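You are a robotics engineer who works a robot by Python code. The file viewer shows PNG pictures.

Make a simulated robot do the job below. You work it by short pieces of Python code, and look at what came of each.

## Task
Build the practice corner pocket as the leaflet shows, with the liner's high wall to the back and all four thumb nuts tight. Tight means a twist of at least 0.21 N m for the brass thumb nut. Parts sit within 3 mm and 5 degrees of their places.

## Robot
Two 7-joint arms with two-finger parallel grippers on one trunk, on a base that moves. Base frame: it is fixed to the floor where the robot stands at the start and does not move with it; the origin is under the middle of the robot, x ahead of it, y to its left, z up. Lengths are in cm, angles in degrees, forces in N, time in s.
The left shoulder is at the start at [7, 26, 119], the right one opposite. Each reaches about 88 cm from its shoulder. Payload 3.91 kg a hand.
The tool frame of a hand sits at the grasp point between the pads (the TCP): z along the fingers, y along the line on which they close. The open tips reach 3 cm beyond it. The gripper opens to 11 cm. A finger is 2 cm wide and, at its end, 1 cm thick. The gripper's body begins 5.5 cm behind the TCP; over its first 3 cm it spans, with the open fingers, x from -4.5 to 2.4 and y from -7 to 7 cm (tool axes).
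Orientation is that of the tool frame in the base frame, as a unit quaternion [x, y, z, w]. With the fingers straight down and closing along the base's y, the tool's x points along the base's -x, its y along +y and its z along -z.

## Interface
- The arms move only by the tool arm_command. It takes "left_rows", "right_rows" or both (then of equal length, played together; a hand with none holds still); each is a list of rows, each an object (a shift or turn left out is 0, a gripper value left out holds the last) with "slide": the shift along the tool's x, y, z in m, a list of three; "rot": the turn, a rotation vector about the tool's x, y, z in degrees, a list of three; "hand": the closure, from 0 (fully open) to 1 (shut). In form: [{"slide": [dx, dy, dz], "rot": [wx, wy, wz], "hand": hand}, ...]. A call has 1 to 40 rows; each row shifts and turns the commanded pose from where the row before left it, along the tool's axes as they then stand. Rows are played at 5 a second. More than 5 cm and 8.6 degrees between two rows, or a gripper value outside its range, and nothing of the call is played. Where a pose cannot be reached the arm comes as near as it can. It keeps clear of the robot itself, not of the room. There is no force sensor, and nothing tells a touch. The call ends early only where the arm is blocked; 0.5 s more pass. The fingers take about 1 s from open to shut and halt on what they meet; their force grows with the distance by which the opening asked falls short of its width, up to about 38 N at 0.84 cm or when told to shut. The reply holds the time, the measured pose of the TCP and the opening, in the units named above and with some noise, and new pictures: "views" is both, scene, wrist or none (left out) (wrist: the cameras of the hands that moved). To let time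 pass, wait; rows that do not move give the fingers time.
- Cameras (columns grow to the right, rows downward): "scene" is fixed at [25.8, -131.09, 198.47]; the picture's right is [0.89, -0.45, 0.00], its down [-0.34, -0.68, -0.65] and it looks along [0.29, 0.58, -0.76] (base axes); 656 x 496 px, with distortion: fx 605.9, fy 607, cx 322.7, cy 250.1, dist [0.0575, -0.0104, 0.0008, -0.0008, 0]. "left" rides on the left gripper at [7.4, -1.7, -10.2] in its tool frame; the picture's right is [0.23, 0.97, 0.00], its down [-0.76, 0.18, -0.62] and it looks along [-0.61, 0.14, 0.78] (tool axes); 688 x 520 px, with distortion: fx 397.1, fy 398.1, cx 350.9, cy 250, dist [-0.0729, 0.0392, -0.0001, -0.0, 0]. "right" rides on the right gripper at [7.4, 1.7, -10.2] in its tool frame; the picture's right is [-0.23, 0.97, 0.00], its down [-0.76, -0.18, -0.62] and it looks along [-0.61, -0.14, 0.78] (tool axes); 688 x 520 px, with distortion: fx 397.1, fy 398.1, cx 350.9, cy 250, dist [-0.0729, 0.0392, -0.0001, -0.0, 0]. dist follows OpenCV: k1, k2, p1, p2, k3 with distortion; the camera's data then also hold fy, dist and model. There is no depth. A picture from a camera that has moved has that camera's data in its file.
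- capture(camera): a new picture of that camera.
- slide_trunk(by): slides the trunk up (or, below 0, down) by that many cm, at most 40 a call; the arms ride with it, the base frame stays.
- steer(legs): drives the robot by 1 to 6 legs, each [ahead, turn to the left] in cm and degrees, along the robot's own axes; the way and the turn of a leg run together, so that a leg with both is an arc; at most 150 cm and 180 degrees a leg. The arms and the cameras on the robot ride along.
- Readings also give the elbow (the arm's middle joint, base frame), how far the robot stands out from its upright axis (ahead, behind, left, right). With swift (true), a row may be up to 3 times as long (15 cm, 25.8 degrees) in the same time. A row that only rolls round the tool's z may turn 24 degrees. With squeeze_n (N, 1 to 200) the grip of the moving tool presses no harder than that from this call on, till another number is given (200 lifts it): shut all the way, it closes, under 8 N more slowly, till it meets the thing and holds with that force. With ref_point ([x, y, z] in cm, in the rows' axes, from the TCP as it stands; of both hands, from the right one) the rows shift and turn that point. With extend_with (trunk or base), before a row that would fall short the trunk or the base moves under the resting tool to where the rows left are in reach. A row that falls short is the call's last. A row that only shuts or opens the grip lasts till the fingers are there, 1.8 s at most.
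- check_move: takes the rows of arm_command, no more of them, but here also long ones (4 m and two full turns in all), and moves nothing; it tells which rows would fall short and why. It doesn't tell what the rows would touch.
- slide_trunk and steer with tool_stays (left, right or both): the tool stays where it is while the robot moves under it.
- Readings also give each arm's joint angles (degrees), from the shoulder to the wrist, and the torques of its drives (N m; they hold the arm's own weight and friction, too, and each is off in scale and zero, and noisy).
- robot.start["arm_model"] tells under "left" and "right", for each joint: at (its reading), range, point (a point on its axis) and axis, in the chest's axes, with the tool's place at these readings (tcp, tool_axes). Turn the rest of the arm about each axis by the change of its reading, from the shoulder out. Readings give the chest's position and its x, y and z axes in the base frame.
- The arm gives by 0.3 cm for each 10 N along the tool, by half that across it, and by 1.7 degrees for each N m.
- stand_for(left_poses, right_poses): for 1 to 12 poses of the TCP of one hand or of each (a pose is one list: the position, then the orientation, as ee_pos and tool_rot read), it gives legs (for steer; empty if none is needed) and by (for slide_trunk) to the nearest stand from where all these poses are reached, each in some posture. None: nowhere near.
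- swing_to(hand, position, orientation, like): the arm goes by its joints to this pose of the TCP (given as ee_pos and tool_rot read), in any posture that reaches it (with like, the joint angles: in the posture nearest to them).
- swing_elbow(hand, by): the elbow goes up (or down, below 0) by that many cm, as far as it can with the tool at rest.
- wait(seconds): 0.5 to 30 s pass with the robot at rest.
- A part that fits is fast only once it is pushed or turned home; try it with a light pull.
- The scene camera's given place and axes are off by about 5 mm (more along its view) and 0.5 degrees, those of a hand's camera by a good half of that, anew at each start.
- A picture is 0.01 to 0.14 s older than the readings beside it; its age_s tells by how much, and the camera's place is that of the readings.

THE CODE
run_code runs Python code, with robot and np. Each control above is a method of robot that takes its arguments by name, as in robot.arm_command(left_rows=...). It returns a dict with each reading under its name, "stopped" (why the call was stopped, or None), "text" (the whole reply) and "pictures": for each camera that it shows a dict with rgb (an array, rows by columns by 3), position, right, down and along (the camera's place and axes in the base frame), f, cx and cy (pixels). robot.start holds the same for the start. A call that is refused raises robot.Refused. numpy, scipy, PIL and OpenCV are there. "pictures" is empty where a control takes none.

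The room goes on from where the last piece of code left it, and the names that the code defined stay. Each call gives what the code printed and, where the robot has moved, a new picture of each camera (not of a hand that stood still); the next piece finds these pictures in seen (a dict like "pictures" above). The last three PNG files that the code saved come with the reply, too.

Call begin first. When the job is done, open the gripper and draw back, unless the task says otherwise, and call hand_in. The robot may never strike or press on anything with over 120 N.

Request:
begin()

```text
The code runs in /workdir/runs/start0.
t: 0.0
left_ee_pos: [31.49, -2.57, 106.16]
left_tool_rot: [0.0, 1.0, 0.0, 0.001]
left_opening: 11.01
left_joint angles: [119.7, -4.6, -89.0, 122.7, -71.7, 23.7, -138.4]
left_joint torques: [16.07, 5.27, 6.37, -1.64, 0.16, -0.08, -0.12]
left_elbow: [39.61, 19.81, 137.78]
right_ee_pos: [42.42, -36.66, 113.45]
right_tool_rot: [-0.001, 1.0, -0.001, -0.001]
right_opening: 11.0
right_joint angles: [-22.0, 141.3, 29.0, 120.6, -59.4, 36.8, 154.4]
right_joint torques: [13.45, 7.42, 4.62, -4.74, 0.05, 0.07, 0.06]
right_elbow: [21.11, -48.53, 146.27]
trunk travel left (down, up): [-70.0, 24.0]
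robot x, y, heading: [0.13, 0.06, 0.0]
stands out: [47.9, 28.4, 32.3, 56.6]
chest position: [-0.0, -0.08, 119.08]
chest axes: [[1.0, 0.0, -0.0001], [0.0, 1.0, 0.0002], [0.0001, -0.0002, 1.0]]
at 0 s; pictures: scene, right, left
```

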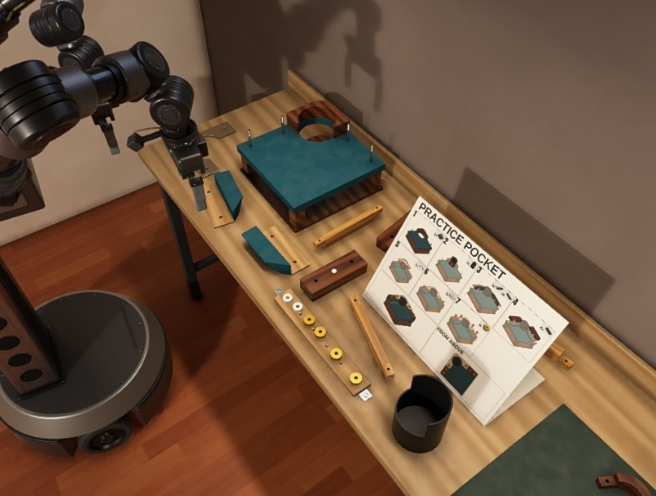

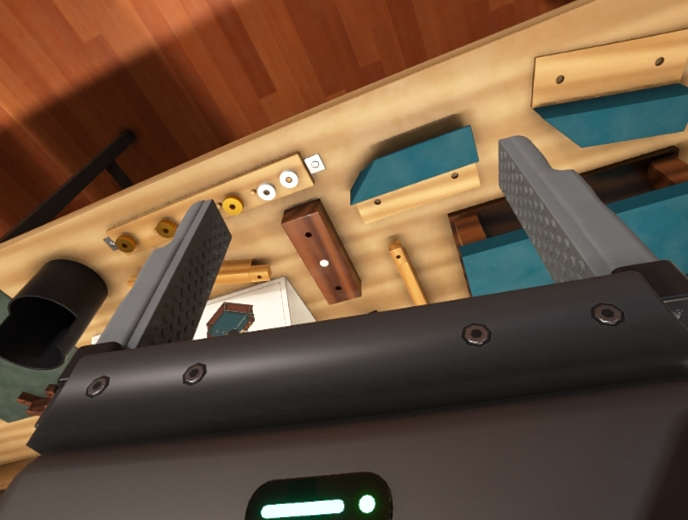

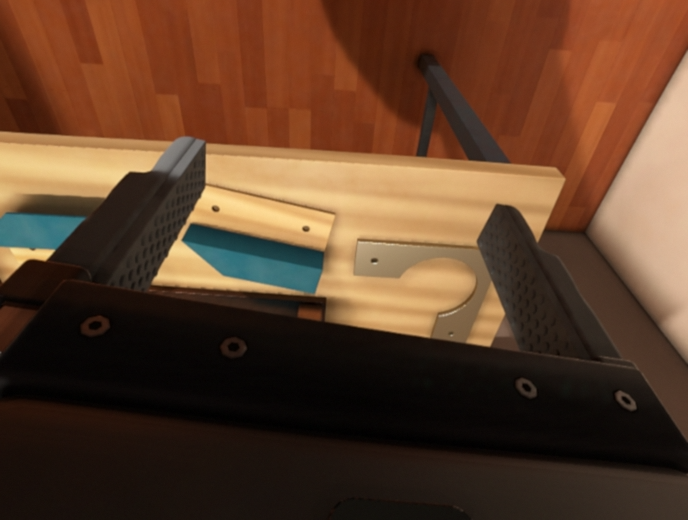

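```python
import numpy as np, cv2, json
from PIL import Image
s=robot.start
print(s.keys())
for k,v in s.items():
    if k not in('pictures','text'): print(k,v)
for c,p in s['pictures'].items():
    print(c,{k:(v if k!='rgb' else v.shape) for k,v in p.items()})
im=s['pictures']['scene']['rgb']
Image.fromarray(im[180:440,350:590]).resize((1200,1300),Image.LANCZOS).save('a.png')
Image.fromarray(im[80:420,180:440]).resize((1040,1360),Image.LANCZOS).save('b.png')
```

```text
dict_keys(['stopped', 'text', 't', 'left_ee_pos', 'left_tool_rot', 'left_opening', 'left_joint angles', 'left_joint torques', 'left_elbow', 'right_ee_pos', 'right_tool_rot', 'right_opening', 'right_joint angles', 'right_joint torques', 'right_elbow', 'trunk travel left (down, up)', 'robot x, y, heading', 'stands out', 'chest position', 'chest axes', 'pictures', 'arm_model'])
stopped None
t 0.0
left_ee_pos [31.49, -2.57, 106.16]
left_tool_rot [0.0, 1.0, 0.0, 0.001]
left_opening 11.01
left_joint angles [119.7, -4.6, -89.0, 122.7, -71.7, 23.7, -138.4]
left_joint torques [16.07, 5.27, 6.37, -1.64, 0.16, -0.08, -0.12]
left_elbow [39.61, 19.81, 137.78]
right_ee_pos [42.42, -36.66, 113.45]
right_tool_rot [-0.001, 1.0, -0.001, -0.001]
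right_opening 11.0
right_joint angles [-22.0, 141.3, 29.0, 120.6, -59.4, 36.8, 154.4]
right_joint torques [13.45, 7.42, 4.62, -4.74, 0.05, 0.07, 0.06]
right_elbow [21.11, -48.53, 146.27]
trunk travel left (down, up) [-70.0, 24.0]
robot x, y, heading [0.13, 0.06, 0.0]
stands out [47.9, 28.4, 32.3, 56.6]
chest position [-0.0, -0.08, 119.08]
chest axes [[1.0, 0.0, -0.0001], [0.0, 1.0, 0.0002], [0.0001, -0.0002, 1.0]]
arm_model {'left': {'at': [119.75, -4.63, -88.99, 122.73, -71.66, 23.74, -138.44], 'range': [[-66.0, 170.0], [-23.0, 147.0], [-147.0, 147.0], [2.0, 144.0], [-84.0, 84.0], [-115.0, 115.0], [-172.0, 172.0]], 'point': [[6.98, 18.8, 0.0], [6.98, 26.04, 0.0], [16.81, 25.12, 5.62], [39.48, 19.9, 18.65], [29.21, -0.43, 13.21], [31.55, -2.5, 6.11], [31.55, -2.5, 0.61]], 'axis': [[0.0, -1.0, 0.0002], [-0.4963, 0.0002, 0.8682], [-0.8653, 0.0806, -0.4947], [0.495, -0.0177, -0.8687], [-0.6853, 0.6067, -0.4028], [0.6628, 0.7488, 0.0002], [-0.0003, 0.0, 1.0]], 'slides': [False, False, False, False, False, False, False], 'tcp': [31.56, -2.5, -12.89], 'tool_axes': [[-1.0, -0.0008, -0.0003], [-0.0008, 1.0, 0.0], [0.0003, 0.0, -1.0]]}, 'right': {'at': [-22.0, 141.29, 29.03, 120.55, -59.4, 36.82, 154.42], 'range': [[-66.0, 170.0], [-23.0, 147.0], [-147.0, 147.0], [2.0, 144.0], [-84.0, 84.0], [-115.0, 115.0], [-172.0, 172.0]], 'point': [[6.98, -18.76, 0.01], [6.98, -25.99, 0.01], [10.3, -33.09, 8.23], [20.91, -48.48, 27.25], [38.17, -34.61, 19.65], [42.36, -36.62, 13.45], [42.37, -36.62, 7.95]], 'axis': [[0.0, -1.0, 0.0002], [-0.9272, 0.0001, 0.3745], [0.2922, -0.6253, 0.7236], [-0.2452, 0.6824, 0.6887], [0.7215, -0.346, 0.5997], [0.4325, 0.9016, -0.0002], [0.0004, -0.0004, -1.0]], 'slides': [False, False, False, False, False, False, False], 'tcp': [42.37, -36.63, -5.55], 'tool_axes':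 [[-1.0, 0.0009, -0.0004], [0.0009, 1.0, -0.0004], [0.0004, -0.0004, -1.0]]}}
scene {'position': array([  25.8 , -131.09,  198.47]), 'right': array([ 0.8937, -0.4486,  0.    ]), 'down': array([-0.341 , -0.6793, -0.6499]), 'along': array([ 0.2915,  0.5808, -0.76  ]), 'f': 605.9, 'cx': 322.7, 'cy': 250.1, 'fy': 607.0, 'dist': array([ 0.0575, -0.0104,  0.0008, -0.0008,  0.    ]), 'model': 'radial', 'age_s': 0.044, 'rgb': (496, 656, 3)}
right {'position': array([ 35.05, -35.08, 123.78]), 'right': array([2.275e-01, 9.737e-01, 6.000e-04]), 'down': array([ 0.7617, -0.1783,  0.6229]), 'along': array([ 0.6067, -0.1413, -0.7823]), 'f': 397.1, 'cx': 350.9, 'cy': 250.0, 'fy': 398.1, 'dist': array([-0.0729,  0.0392, -0.0001, -0.    ,  0.    ]), 'model': 'radial', 'age_s': 0.03, 'rgb': (520, 688, 3)}
left {'position': array([ 24.18,  -4.26, 116.23]), 'right': array([-2.283e-01,  9.736e-01,  7.000e-04]), 'down': array([0.7607, 0.1779, 0.6242]), 'along': array([ 0.6075,  0.1431, -0.7813]), 'f': 397.1, 'cx': 350.9, 'cy': 250.0, 'fy': 398.1, 'dist': array([-0.0729,  0.0392, -0.0001, -0.    ,  0.    ]), 'model': 'radial', 'age_s': 0.038, 'rgb': (520, 688, 3)}
at 0 s; pictures: a.png, b.png
```

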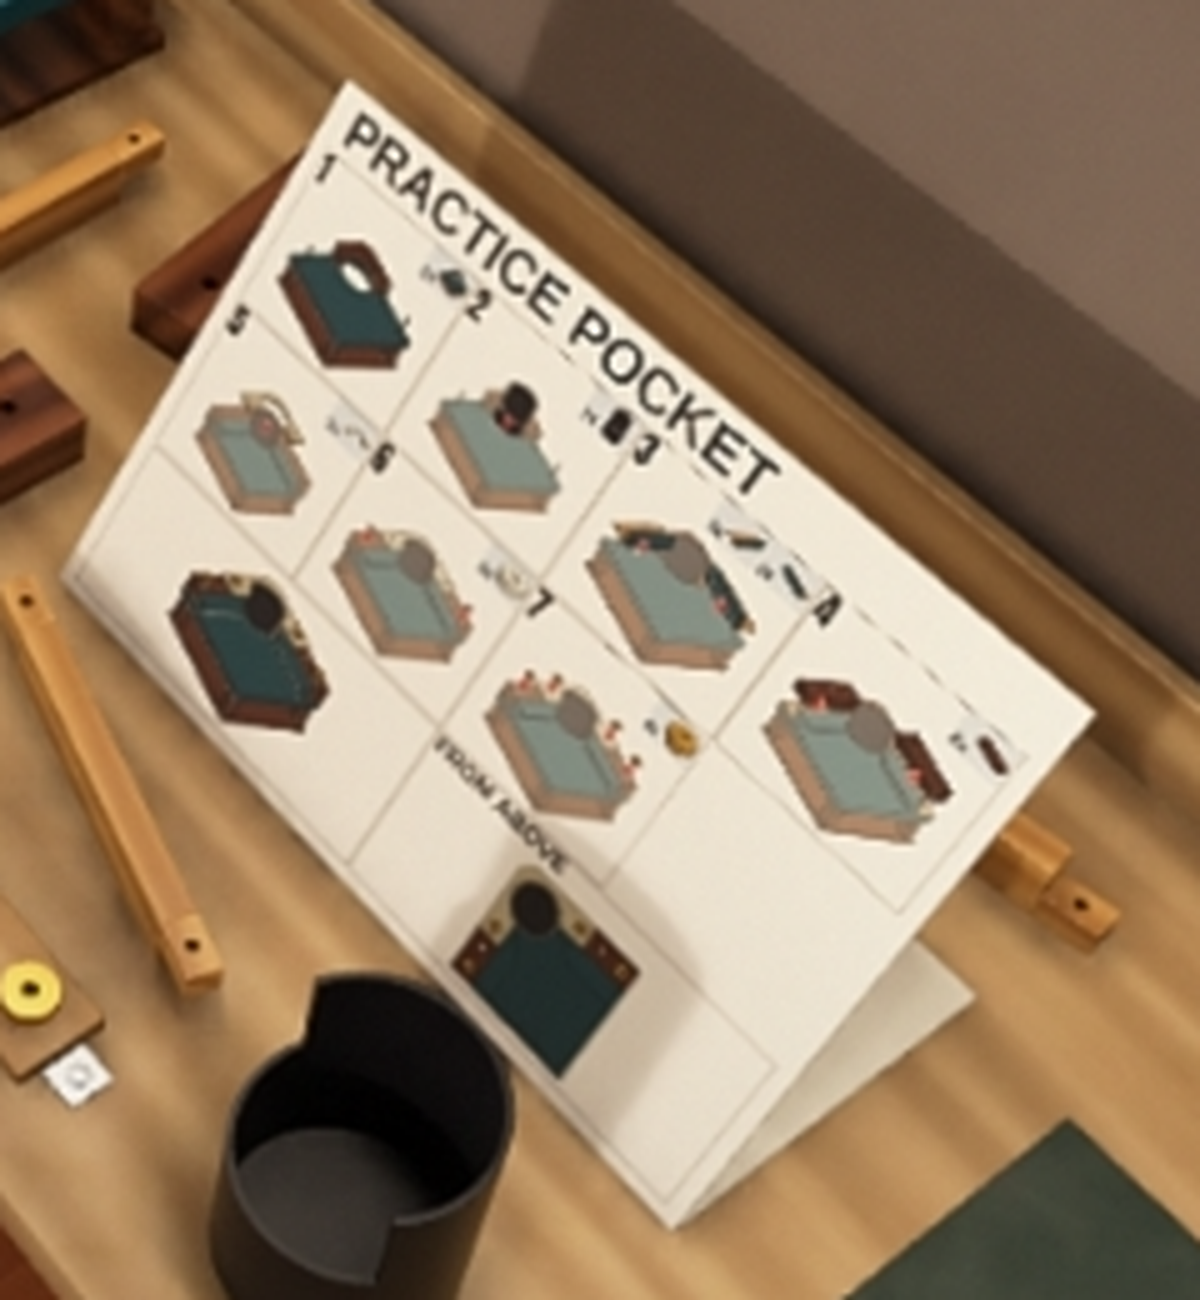

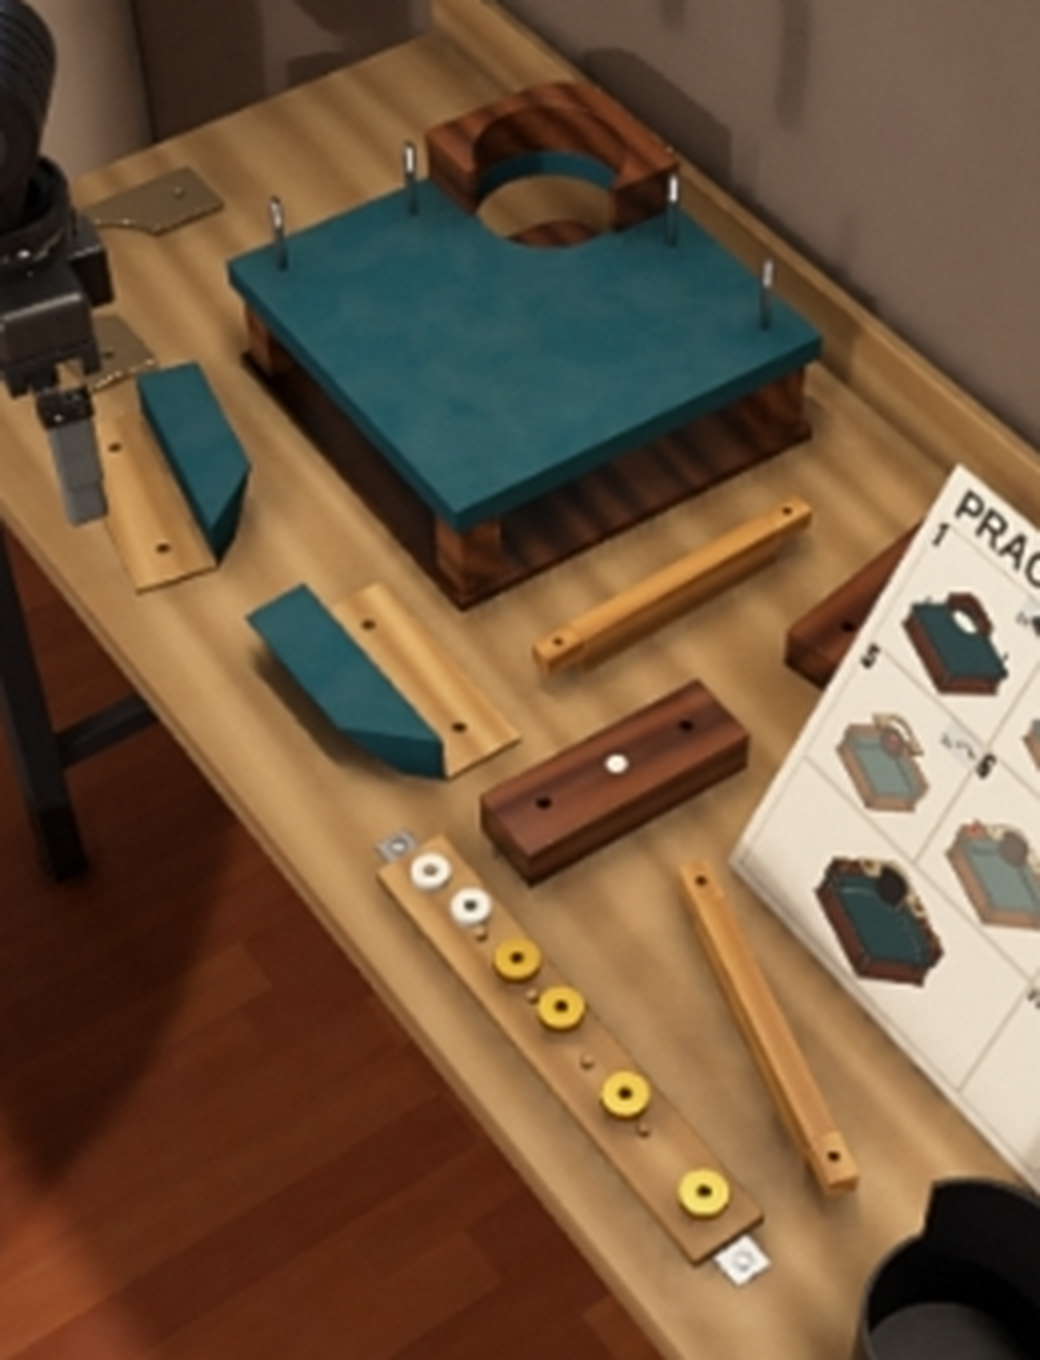

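```python
import time
from scipy.spatial.transform import Rotation as R
from scipy.optimize import least_squares
np.set_printoptions(precision=3,suppress=True)
def K(p): return np.array([[p['f'],0,p['cx']],[0,p['fy'],p['cy']],[0,0,1.]])
def Rc(p): return np.array([p['right'],p['down'],p['along']]).T
def ray(p,uv):
    x=cv2.undistortPointsIter(np.array([[uv]],float),K(p),np.array(p['dist']),None,None,(3,50,1e-9))[0,0]
    d=Rc(p)@np.array([x[0],x[1],1]); return d/np.linalg.norm(d)
def onz(p,uv,z):
    d=ray(p,uv); o=np.array(p['position']); return o+d*(z-o[2])/d[2]
def proj(p,X):
    X=np.atleast_2d(np.array(X,float)); c=(X-p['position'])@Rc(p)
    uv,_=cv2.projectPoints(c,np.zeros(3),np.zeros(3),K(p),np.array(p['dist'])); return uv[:,0]
def tri(obs):
    A=np.zeros((3,3));b=np.zeros(3)
    for p,uv in obs:
        d=ray(p,uv);M=np.eye(3)-np.outer(d,d);A+=M;b+=M@p['position']
    X=np.linalg.solve(A,b)
    return X,[np.round(proj(p,X)[0]-uv,1).tolist() for p,uv in obs]
P0=robot.start['pictures']
sc,r0,l0=P0['scene'],P0['right'],P0['left']
print('dot',tri([(sc,(334,271)),(r0,(324,263.5))]))
print('washer',tri([(sc,(287.5,297.5)),(r0,(288.5,179.5))]))
print('washer2',tri([(sc,(297.5,306.5)),(r0,(266,192))]))
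print('nut',tri([(sc,(309,319.5)),(r0,(232,206))]))
print('nut4',tri([(sc,(356,378)),(r0,(125,243))]))
print('cush hole',tri([(sc,(220.7,217)),(r0,(560,79)),(l0,(216,208.5))]))
print('cush hole',tri([(sc,(208.7,191.7)),(r0,(659,61)),(l0,(306,228.5))]))
```

```text
dot (array([ 70.948, -47.518,  79.431]), [[0.1, -0.2], [-0.2, -0.3]])
washer (array([ 57.499, -48.639,  77.767]), [[-0.1, 0.0], [0.1, 0.1]])
washer2 (array([ 58.567, -52.166,  77.761]), [[-0.0, 0.0], [0.0, 0.0]])
nut (array([ 59.231, -57.202,  78.382]), [[-0.1, 0.1], [0.1, 0.1]])
nut4 (array([ 61.762, -75.607,  78.066]), [[-0.5, 0.5], [0.5, 0.9]])
cush hole (array([ 52.788, -14.162,  76.206]), [[0.0, 0.0], [0.3, 0.0], [-0.1, -0.1]])
cush hole (array([53.246, -3.143, 76.181]), [[0.0, 0.1], [0.6, 0.1], [-0.1, -0.3]])
at 0 s; pictures: none, as the robot has not moved
```

```python
def ortho(p,x0,x1,y0,y1,z,s=10,grid=5):
    # image: up = +x, left = +y
    xs=np.arange(x1,x0,-1/s); ys=np.arange(y1,y0,-1/s)
    XX,YY=np.meshgrid(xs,ys,indexing='ij')
    P=np.stack([XX.ravel(),YY.ravel(),np.full(XX.size,z)],1)
    c=(P-p['position'])@Rc(p)
    x=c[:,0]/c[:,2];y=c[:,1]/c[:,2];r2=x*x+y*y;k=p['dist']
    f=1+k[0]*r2+k[1]*r2*r2
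    xd=x*f+2*k[2]*x*y+k[3]*(r2+2*x*x); yd=y*f+k[2]*(r2+2*y*y)+2*k[3]*x*y
    u=(xd*p['f']+p['cx']);v=(yd*p['fy']+p['cy'])
    bad=(c[:,2]<0.5)|(r2>2.5); u[bad]=-10
    im=cv2.remap(p['rgb'],u.reshape(XX.shape).astype('f4'),v.reshape(XX.shape).astype('f4'),cv2.INTER_CUBIC)
    im=np.ascontiguousarray(im)
    if grid:
        ov=im.copy()
        for gx in np.arange(np.ceil(x0/grid)*grid,x1,grid):
            r=int(round((x1-gx)*s)); cv2.line(ov,(0,r),(im.shape[1],r),(255,255,255),1)
        for gy in np.arange(np.ceil(y0/grid)*grid,y1,grid):
            r=int(round((y1-gy)*s)); cv2.line(ov,(r,0),(r,im.shape[0]),(255,255,255),1)
        im=cv2.addWeighted(im,0.75,ov,0.25,0)
        for gx in np.arange(np.ceil(x0/grid)*grid,x1,grid):
            r=int(round((x1-gx)*s)); cv2.putText(im,'%g'%gx,(2,r-2),0,0.45,(255,255,0),1)
        for gy in np.arange(np.ceil(y0/grid)*grid,y1,grid):
            r=int(round((y1-gy)*s)); cv2.putText(im,'%g'%gy,(r+2,12),0,0.45,(255,255,0),1)
    return im
def save(im,n='a.png'): Image.fromarray(im).save(n)
def crop(p,u0,v0,u1,v1,s=4,n='a.png',gamma=1.0,ticks=True):
    im=p['rgb'] if isinstance(p,dict) else p
    c=cv2.resize(im[v0:v1,u0:u1],None,fx=s,fy=s,interpolation=cv2.INTER_CUBIC)
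    if gamma!=1: c=(255*(c/255.)**gamma).astype('u1')
    c=np.ascontiguousarray(c)
    if ticks:
        st=10 if s>=4 else 20
        for u in range((u0//st+1)*st,u1,st):
            x=int((u-u0+.5)*s); cv2.line(c,(x,0),(x,6),(255,255,0),1)
            if u%(2*st)==0: cv2.putText(c,str(u),(x-12,18),0,0.4,(255,255,0),1)
        for v in range((v0//st+1)*st,v1,st):
            y=int((v-v0+.5)*s); cv2.line(c,(0,y),(6,y),(255,255,0),1)
            if v%(2*st)==0: cv2.putText(c,str(v),(8,y+4),0,0.4,(255,255,0),1)
    if n: save(c,n)
    return c
save(ortho(sc,35,115,-125,30,75.7,s=9,grid=10))
```

```text
at 0 s; pictures: a.png
```

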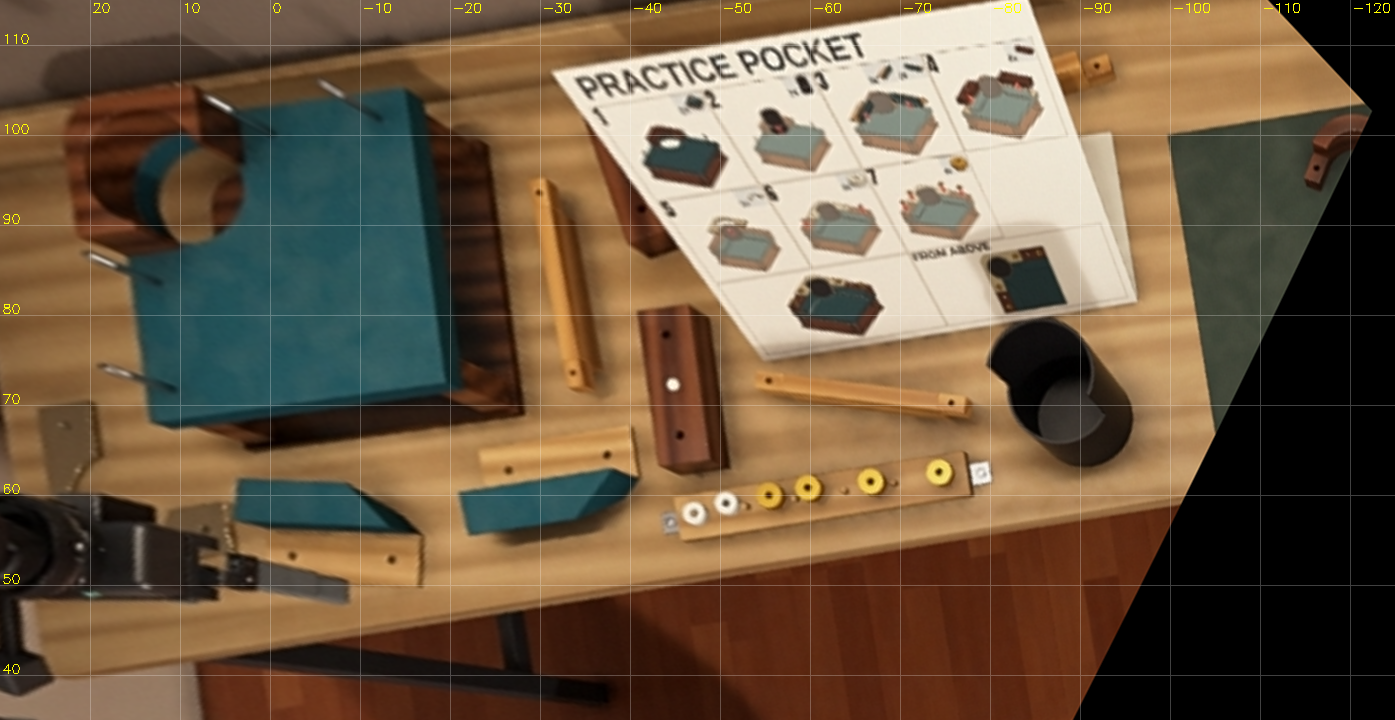

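```python
ST=dict(robot.start)
LOG=[]
def upd(r):
    global ST
    ST.update({k:v for k,v in r.items() if k not in('pictures',)})
    if r.get('stopped'): print('STOPPED:',r['stopped'])
    return r
def pose(h): return np.array(ST[h+'_ee_pos'],float),R.from_quat(ST[h+'_tool_rot'])
def DOWN(yaw=0,pitch=0,roll=0):
    # yaw about base z; pitch>0 leans the fingers toward tool -x (ahead at yaw 0); roll leans about tool x
    return R.from_euler('z',yaw,degrees=True)*R.from_quat([0,1,0,0])*R.from_euler('y',-pitch,degrees=True)*R.from_euler('x',roll,degrees=True)
def mkrows(p0,R0,p1,R1,step=4.0,astep=7.5,hand=None,nmin=1):
    p1=np.array(p1,float); rv=(R0.inv()*R1).as_rotvec(); ang=np.degrees(np.linalg.norm(rv))
    n=max(nmin,int(np.ceil(np.linalg.norm(p1-p0)/step)),int(np.ceil(ang/astep)))
    rows=[];Rk=R0
    for i in range(n):
        d=Rk.inv().apply((p1-p0)/n)/100
        row={'slide':d.tolist(),'rot':np.degrees(rv/n).tolist()}
        if hand is not None: row['hand']=hand
        rows.append(row); Rk=Rk*R.from_rotvec(rv/n)
    return rows
def state(h):
    p,q=pose(h); M=q.as_matrix()
    print(h,'t',ST['t'],'pos',p,'yaw %.2f'%np.degrees(np.arctan2(-M[1,0],-M[0,0])),'z-axis',M[:,2],'open',ST[h+'_opening'],'J',ST[h+'_joint angles'],'elb',ST[h+'_elbow'])
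def chk(h,p1,R1):
    p0,R0=pose(h); r=robot.check_move(**{h+'_rows':mkrows(p0,R0,p1,R1,step=10,astep=15)}); print(r['text']); return r
print(DOWN(0,30).as_matrix())
# leaflet corners
for uv in [(362.5,295.5),(484.5,425)]: print(onz(sc,uv,75.7))
print(robot.check_move(right_rows=mkrows(*pose('right'),[58,-70,100],DOWN(9,35))))
```

```text
[[-0.866  0.     0.5  ]
 [ 0.     1.     0.   ]
 [-0.5    0.    -0.866]]
[ 75.099 -55.085  75.7  ]
[ 81.74  -96.299  75.7  ]
{'stopped': None, 'text': 'every row is in reach', 'every row is in reach': '', 'pictures': {}}
at 0 s; pictures: scene
```

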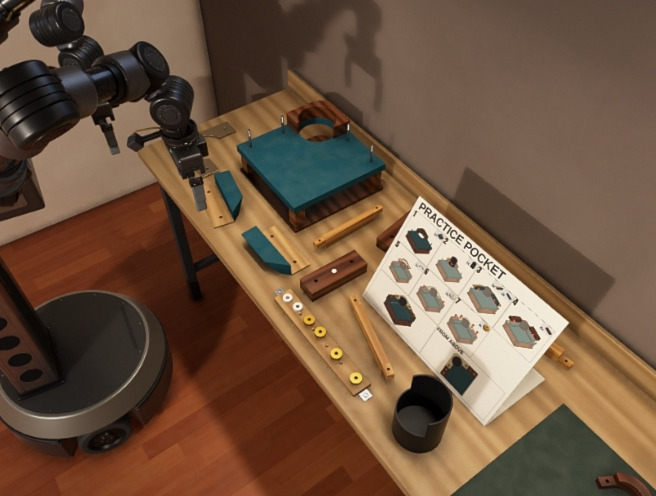

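```python
def go(h,p1=None,R1=None,step=4.0,astep=7.5,hand=None,views=None,nmin=1,pad=0,**kw):
    p0,R0=pose(h)
    if p1 is None:p1=p0
    if R1 is None:R1=R0
    rows=mkrows(p0,R0,p1,R1,step,astep,hand,nmin)+[{} if hand is None else {'hand':hand}]*pad
    r=None
    while rows:
        a=dict(kw); a[h+'_rows']=rows[:40]; rows=rows[40:]
        if views and not rows: a['views']=views
        r=upd(robot.arm_command(**a))
        if r['stopped']: break
    return r
PIC={}
def cap(c,name=None):
    r=robot.capture(camera=c); upd(r); p=r['pictures'][c]
    if c!='scene':
        p['tp'],p['tR']=pose(c); p['open']=ST[c+'_opening']
    p['cam']=c
    if name: PIC[name]=p
    return p
A=onz(sc,(362.5,295.5),75.7);B=onz(sc,(484.5,425),75.7)
e=(B-A)/np.linalg.norm(B-A); n=np.cross(e,[0,0,-1.]); 
if n[0]<0:n=-n
def f(x):
    up=n*np.cos(x[0])+np.array([0,0,1])*np.sin(x[0])
    return np.r_[proj(sc,A+up*x[1])[0]-(418.5,196.5),proj(sc,B+up*x[1])[0]-(568.5,323)]
s_=least_squares(f,[1,30]);print(np.degrees(s_.x[0]),s_.x[1],s_.fun)
LUP=n*np.cos(s_.x[0])+np.array([0,0,1])*np.sin(s_.x[0]);LA,LB,LH=A,B,s_.x[1]
print(A+LUP*LH,B+LUP*LH)
r=go('right',[58,-70,106],DOWN(9,30)); state('right'); print(r['text'])
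p=cap('right','leaf0'); print(p.keys())
```

```text
60.530418332375625 29.88521379576594 [ 0.676  0.17  -0.986 -0.597]
[ 89.615 -52.747 101.719] [ 96.255 -93.96  101.719]
right t 2.7 pos [ 57.77 -70.14 105.93] yaw 8.88 z-axis [ 0.494  0.079 -0.866] open 11.0 J [-44.3, 121.2, 16.1, 60.1, -34.9, 37.9, 95.9] elb [23.28, -58.07, 131.55]
t: 2.7
left_ee_pos: [31.45, -2.55, 106.17]
left_tool_rot: [0.0, 1.0, 0.0, 0.001]
left_opening: 11.01
left_joint angles: [119.7, -4.7, -89.0, 122.7, -71.7, 23.7, -138.5]
left_joint torques: [15.23, 5.09, 6.37, -1.76, 0.08, -0.09, 0.0]
left_elbow: [39.69, 19.68, 137.59]
right_ee_pos: [57.77, -70.14, 105.93]
right_tool_rot: [-0.075, 0.963, 0.021, 0.258]
right_opening: 11.0
right_joint angles: [-44.3, 121.2, 16.1, 60.1, -34.9, 37.9, 95.9]
right_joint torques: [16.37, 12.9, 5.05, -4.79, 1.07, -0.11, 0.09]
right_elbow: [23.28, -58.07, 131.55]
right joints allow a turn about the tool's z of: [100.0, -350.0]
trunk travel left (down, up): [-70.0, 24.0]
robot x, y, heading: [0.13, 0.06, 0.0]
stands out: [61.1, 28.4, 32.3, 77.7]
chest position: [0.02, 0.09, 119.08]
chest axes: [[1.0, -0.0001, 0.0004], [0.0001, 1.0, -0.0003], [-0.0004, 0.0003, 1.0]]
dict_keys(['position', 'right', 'down', 'along', 'f', 'cx', 'cy', 'fy', 'dist', 'model', 'age_s', 'rgb', 'tp', 'tR', 'open', 'cam'])
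at 3 s; pictures: scene, right
```

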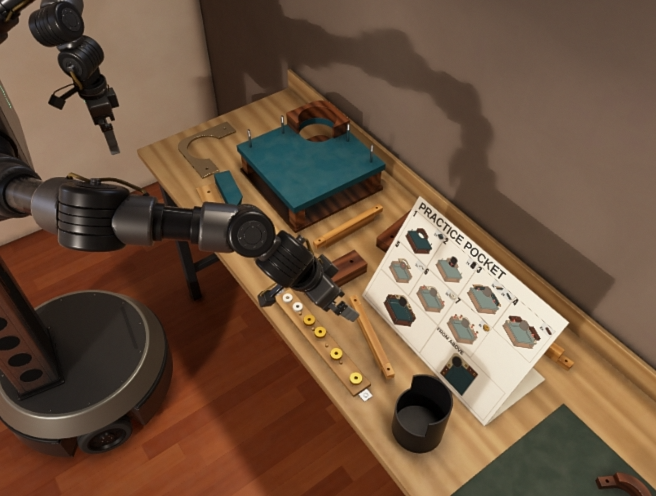

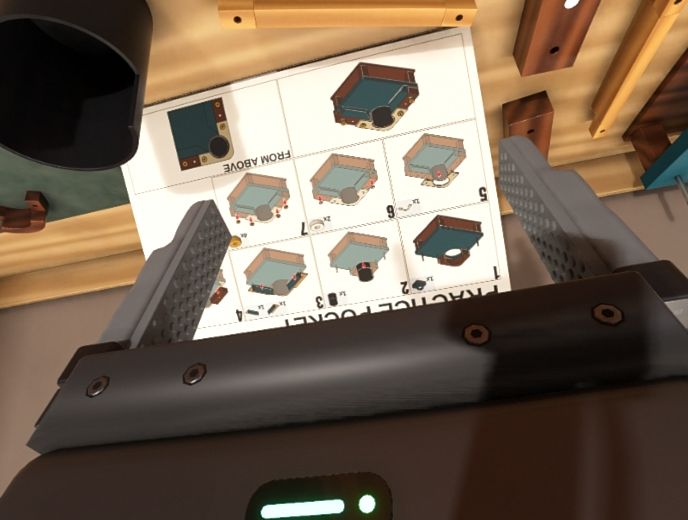

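```python
chk('right',[36,-30,115],DOWN(0)); chk('left',[36,22,115],DOWN(0))
go('right',[36,-30,115],DOWN(0)); go('left',[36,22,115],DOWN(0)); state('right');state('left')
TH=8.9
RT=R.from_euler('z',TH,degrees=True)
def W(u,v,z=0): return RT.apply([u,v,z])
def T(p): return RT.inv().apply(p)
def drive_to(x,y,hd,rev=False):
    x0,y0,h0=ST['robot x, y, heading']
    d=np.hypot(x-x0,y-y0); a=np.degrees(np.arctan2(y-y0,x-x0))
    if rev: a+=180; d=-d
    wrap=lambda t:(t+180)%360-180
    legs=[[0,wrap(a-h0)],[d,0],[0,wrap(hd-a)]]
    print(legs); r=upd(robot.steer(legs=[[float(a),float(b)] for a,b in legs])); print(ST['robot x, y, heading']); return r
w=W(17,-45); r=drive_to(w[0],w[1],TH); print(r['text'])
```

```text
right hand would fall short: row 5 (row 5: joint 2, 7 at its end (1 is at the shoulder); short by 0.7 cm and 0.0 degrees; the last pose is in reach with the trunk moved by -5.0 cm; with extend_with the robot looks for a place from which the rows are in reach)
every row is in reach
right t 9.1 pos [ 36.62 -30.37 114.93] yaw 0.11 z-axis [ 0.014  0.002 -1.   ] open 11.0 J [-13.6, 146.5, 30.5, 134.3, -48.1, 38.2, 172.8] elb [17.26, -45.39, 150.03]
left t 9.1 pos [ 35.98  22.04 115.  ] yaw -0.00 z-axis [ 0.002  0.    -1.   ] open 11.01 J [141.8, 36.0, -105.9, 135.2, -70.4, 40.0, -169.7] elb [27.64, 45.85, 144.13]
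[[0, np.float64(-60.57452482709479)], [np.float64(48.09223409201011), 0], [0, np.float64(69.4745248270948)]]
[23.26, -41.78, 8.8]
t: 17.8
left_ee_pos: [55.48, -14.77, 114.94]
left_tool_rot: [-0.075, 0.997, 0.0, 0.0]
left_opening: 11.01
left_joint angles: [141.7, 36.0, -105.8, 135.1, -70.5, 40.0, -169.7]
left_joint torques: [13.64, -3.32, 5.24, -3.31, -0.06, -0.01, -0.1]
left_elbow: [44.05, 7.36, 143.81]
right_ee_pos: [64.02, -66.61, 114.92]
right_tool_rot: [-0.08, 0.997, -0.001, 0.004]
right_opening: 11.0
right_joint angles: [-13.8, 146.8, 30.5, 134.2, -48.1, 38.4, 172.3]
right_joint torques: [11.42, 5.4, 3.31, -5.66, 0.13, 0.04, 0.1]
right_elbow: [47.23, -84.41, 149.98]
trunk travel left (down, up): [-70.1, 23.9]
robot x, y, heading: [23.26, -41.78, 8.8]
stands out: [41.1, 28.4, 53.0, 53.4]
chest position: [23.37, -42.06, 119.07]
chest axes: [[0.9886, 0.1506, -0.0001], [-0.1506, 0.9886, 0.0005], [0.0002, -0.0005, 1.0]]
at 18 s; pictures: scene, right, left
```

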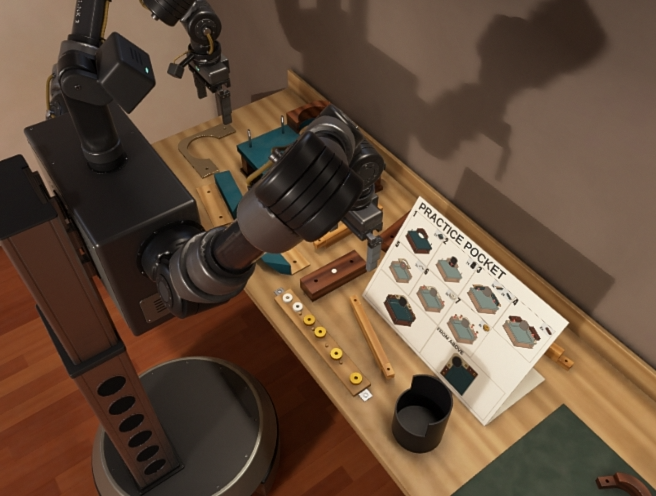

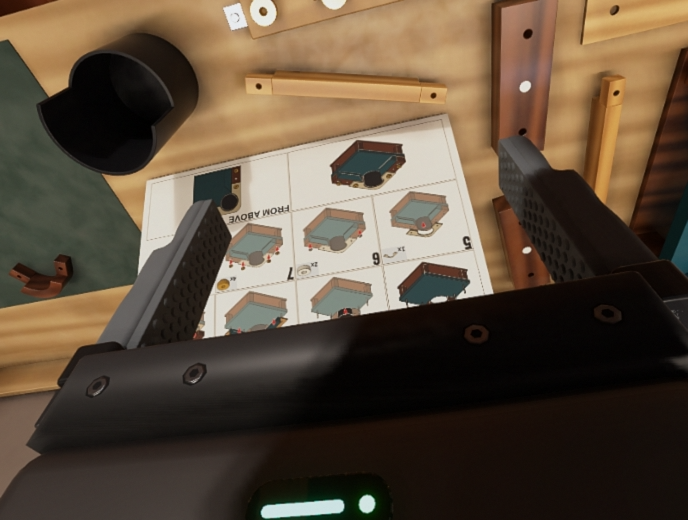

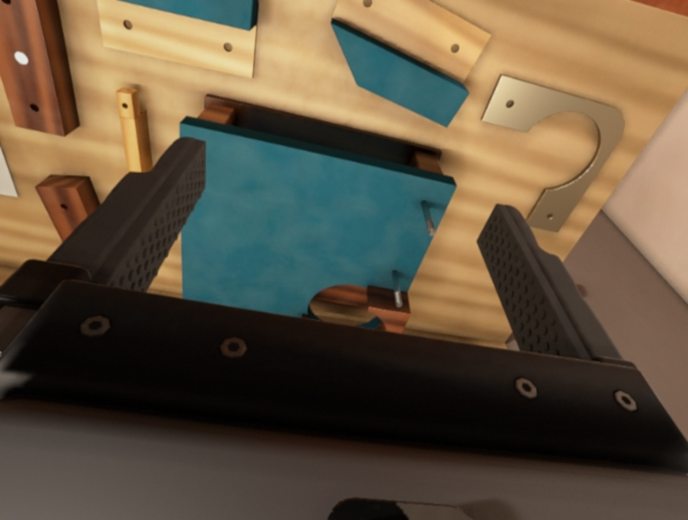

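```python
CAMP={'right':np.array([7.4,1.7,-10.2]),'left':np.array([7.4,-1.7,-10.2])}
def camaxes(h):
    p=P0[h]; Rt=R.from_quat(robot.start[h+'_tool_rot']); return Rt.inv().as_matrix()@Rc(p)
CAMR={h:camaxes(h) for h in('left','right')}
def lookpose(h,X,Rt,d,uv=(350,170)):
    p=P0[h]; v=CAMR[h]@np.array([(uv[0]-p['cx'])/p['f'],(uv[1]-p['cy'])/p['fy'],1]); v/=np.linalg.norm(v)
    return np.array(X)-Rt.apply(CAMP[h]+v*d)
LE=(LB-LA)/np.linalg.norm(LB-LA)
def rect(p,O,ex,ey,w,h,s):
    # O = top-left corner, ex to the right, ey down
    XX,YY=np.meshgrid(np.arange(0,w,1/s),np.arange(0,h,1/s))
    P=O+XX.reshape(-1,1)*ex+YY.reshape(-1,1)*ey
    c=(P-p['position'])@Rc(p)
    x=c[:,0]/c[:,2];y=c[:,1]/c[:,2];r2=x*x+y*y;k=p['dist'];f=1+k[0]*r2+k[1]*r2*r2
    u=x*f*p['f']+p['cx'];v=y*f*p['fy']+p['cy']
    return cv2.remap(p['rgb'],u.reshape(XX.shape).astype('f4'),v.reshape(XX.shape).astype('f4'),cv2.INTER_CUBIC)
def leaf(s,h,name,pitch=30,d=21,w=18,hh=12,fn='a.png'):
    X=LA+LE*s+LUP*h; Rt=DOWN(TH+8,pitch)
    pp=lookpose('right',X,Rt,d); print(T(pp))
    go('right',pp,Rt); p=cap('right',name)
    save(rect(p,X-LE*w/2+LUP*hh/2,LE,-LUP,w,hh,70),fn)
chk('right',lookpose('right',LA+LE*10+LUP*21,DOWN(TH+8,30),21),DOWN(TH+8,30))
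leaf(10,21.5,'L12',fn='a.png'); leaf(26,21.5,'L3',fn='b.png'); leaf(36,21.5,'L4',fn='c.png'); state('right')
```

```text
every row is in reach
[ 70.349 -76.326 100.772]
[ 70.42  -92.326 100.772]
[  70.464 -102.326  100.772]
right t 23.1 pos [ 85.41 -90.11 100.95] yaw 16.86 z-axis [ 0.481  0.15  -0.864] open 11.0 J [-39.0, 108.9, 29.9, 96.2, -47.8, 6.7, 105.6] elb [49.89, -100.06, 127.94]
at 23 s; pictures: scene, right, a.png, b.png, c.png
```

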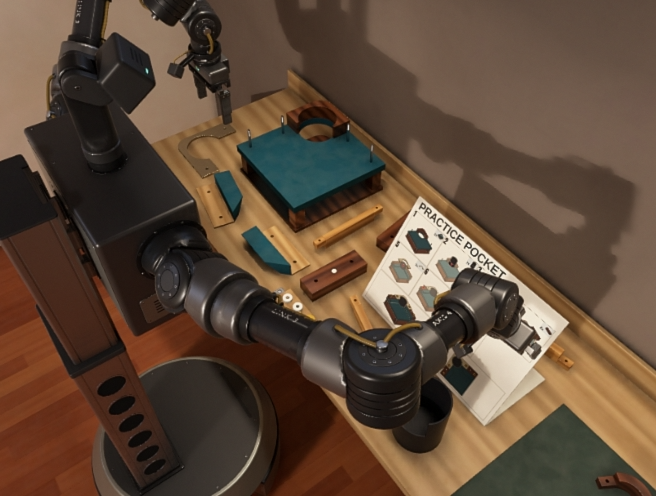

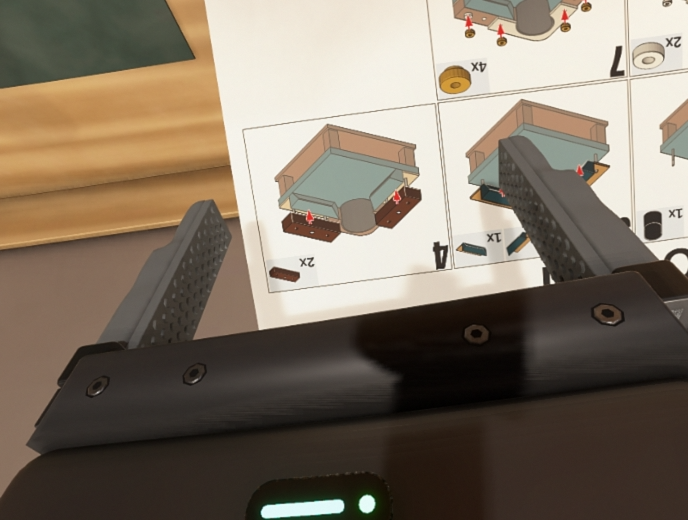

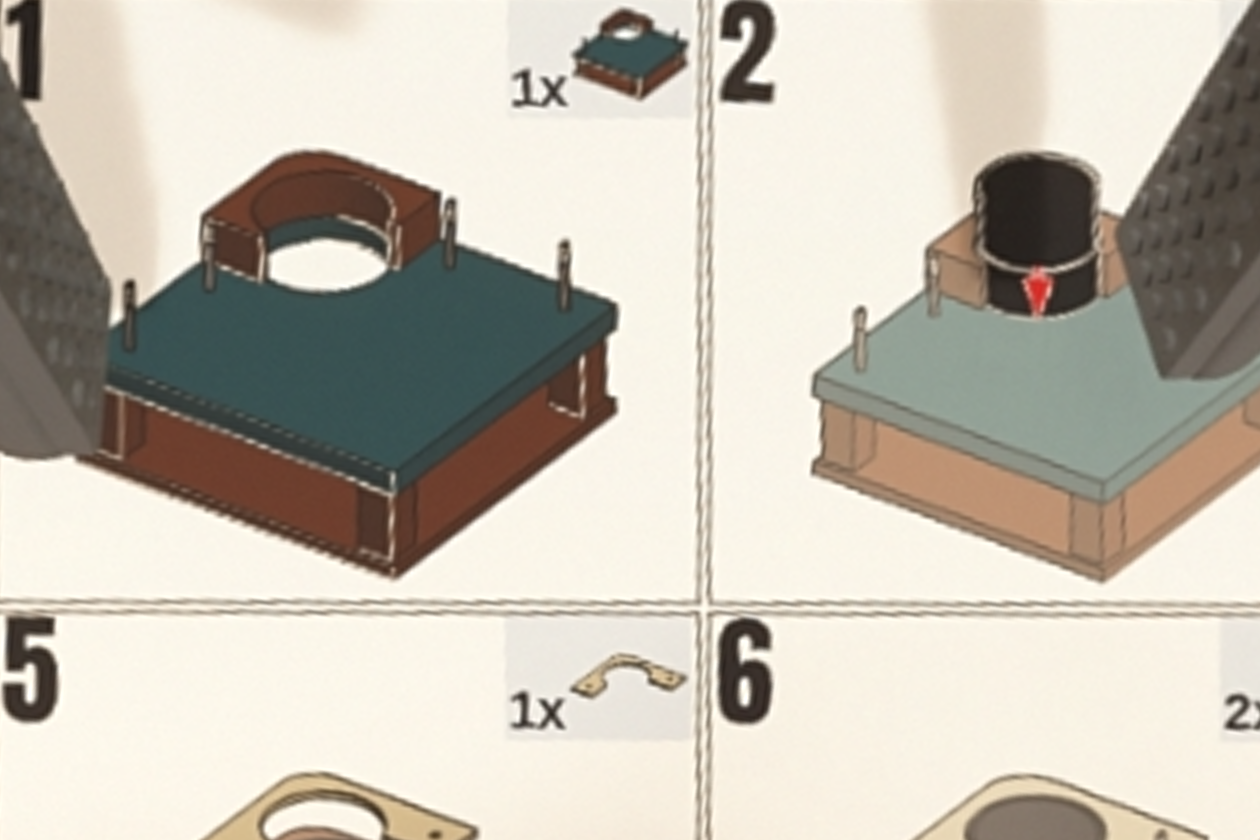

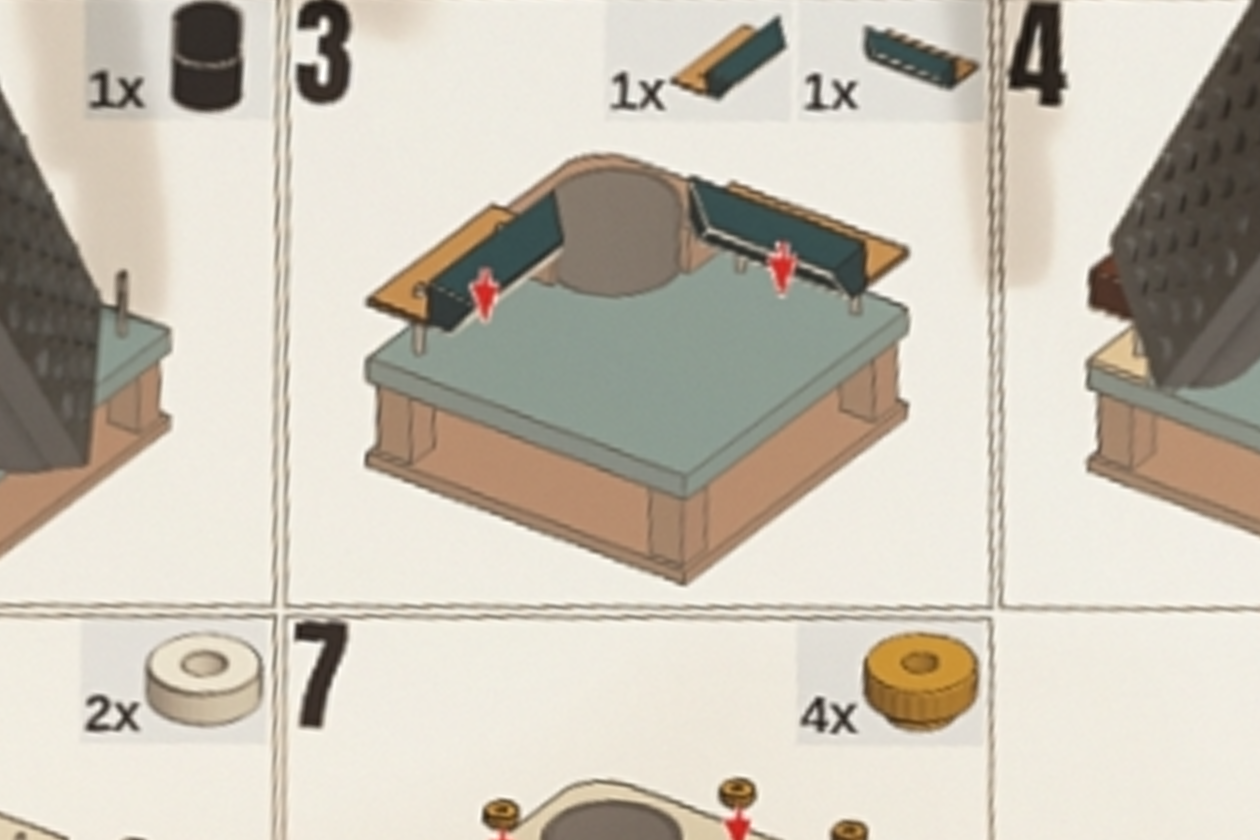

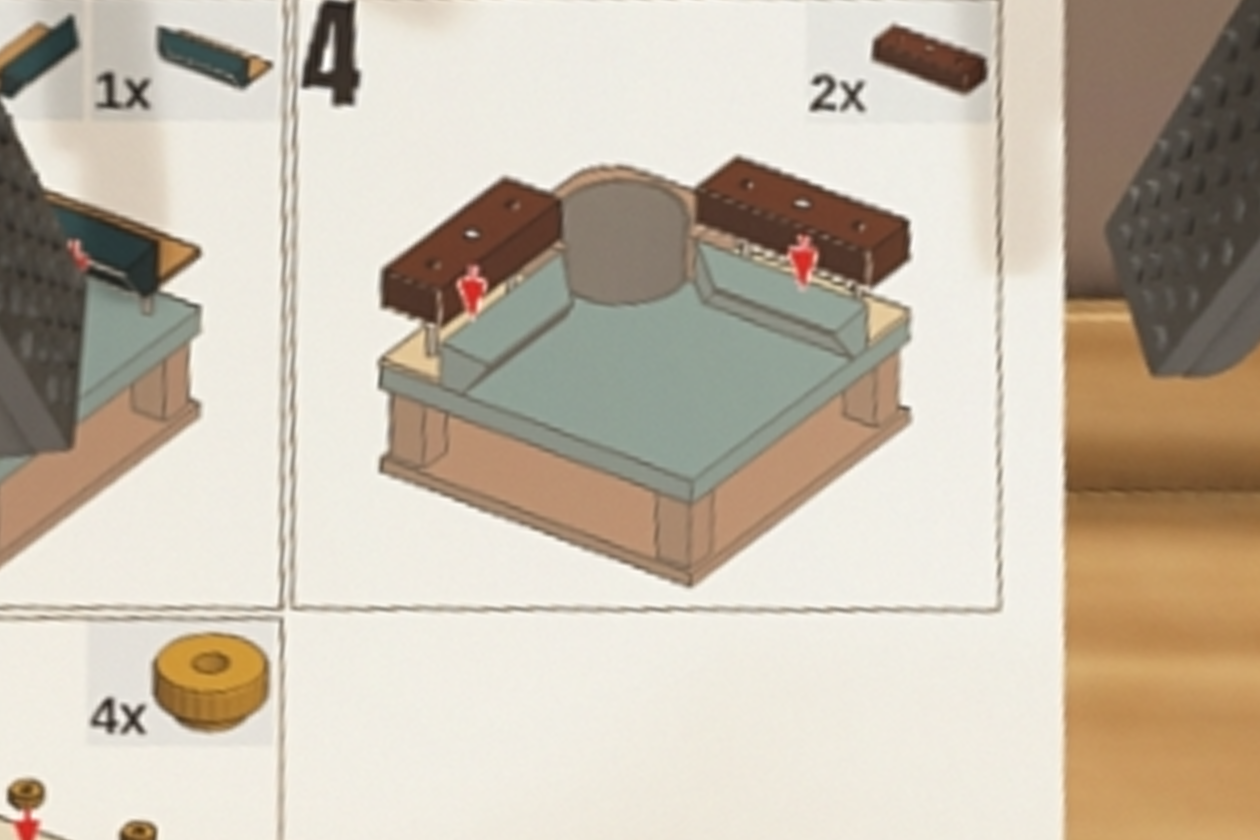

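```python
leaf(26,13,'L7',pitch=22,w=14,hh=11,fn='c.png'); leaf(16,13,'L6',pitch=22,w=14,hh=11,fn='b.png'); leaf(6,13,'L5',pitch=22,w=14,hh=11,fn='a.png'); state('right')
```

```text
[ 67.171 -92.214  94.135]
[ 67.127 -82.214  94.135]
[ 67.083 -72.214  94.135]
right t 26.9 pos [ 77.35 -60.91  94.28] yaw 17.11 z-axis [ 0.359  0.109 -0.927] open 11.0 J [-59.4, 145.1, 41.2, 125.4, -45.4, -16.6, 161.9] elb [65.66, -82.43, 133.33]
at 27 s; pictures: scene, right, c.png, b.png, a.png
```

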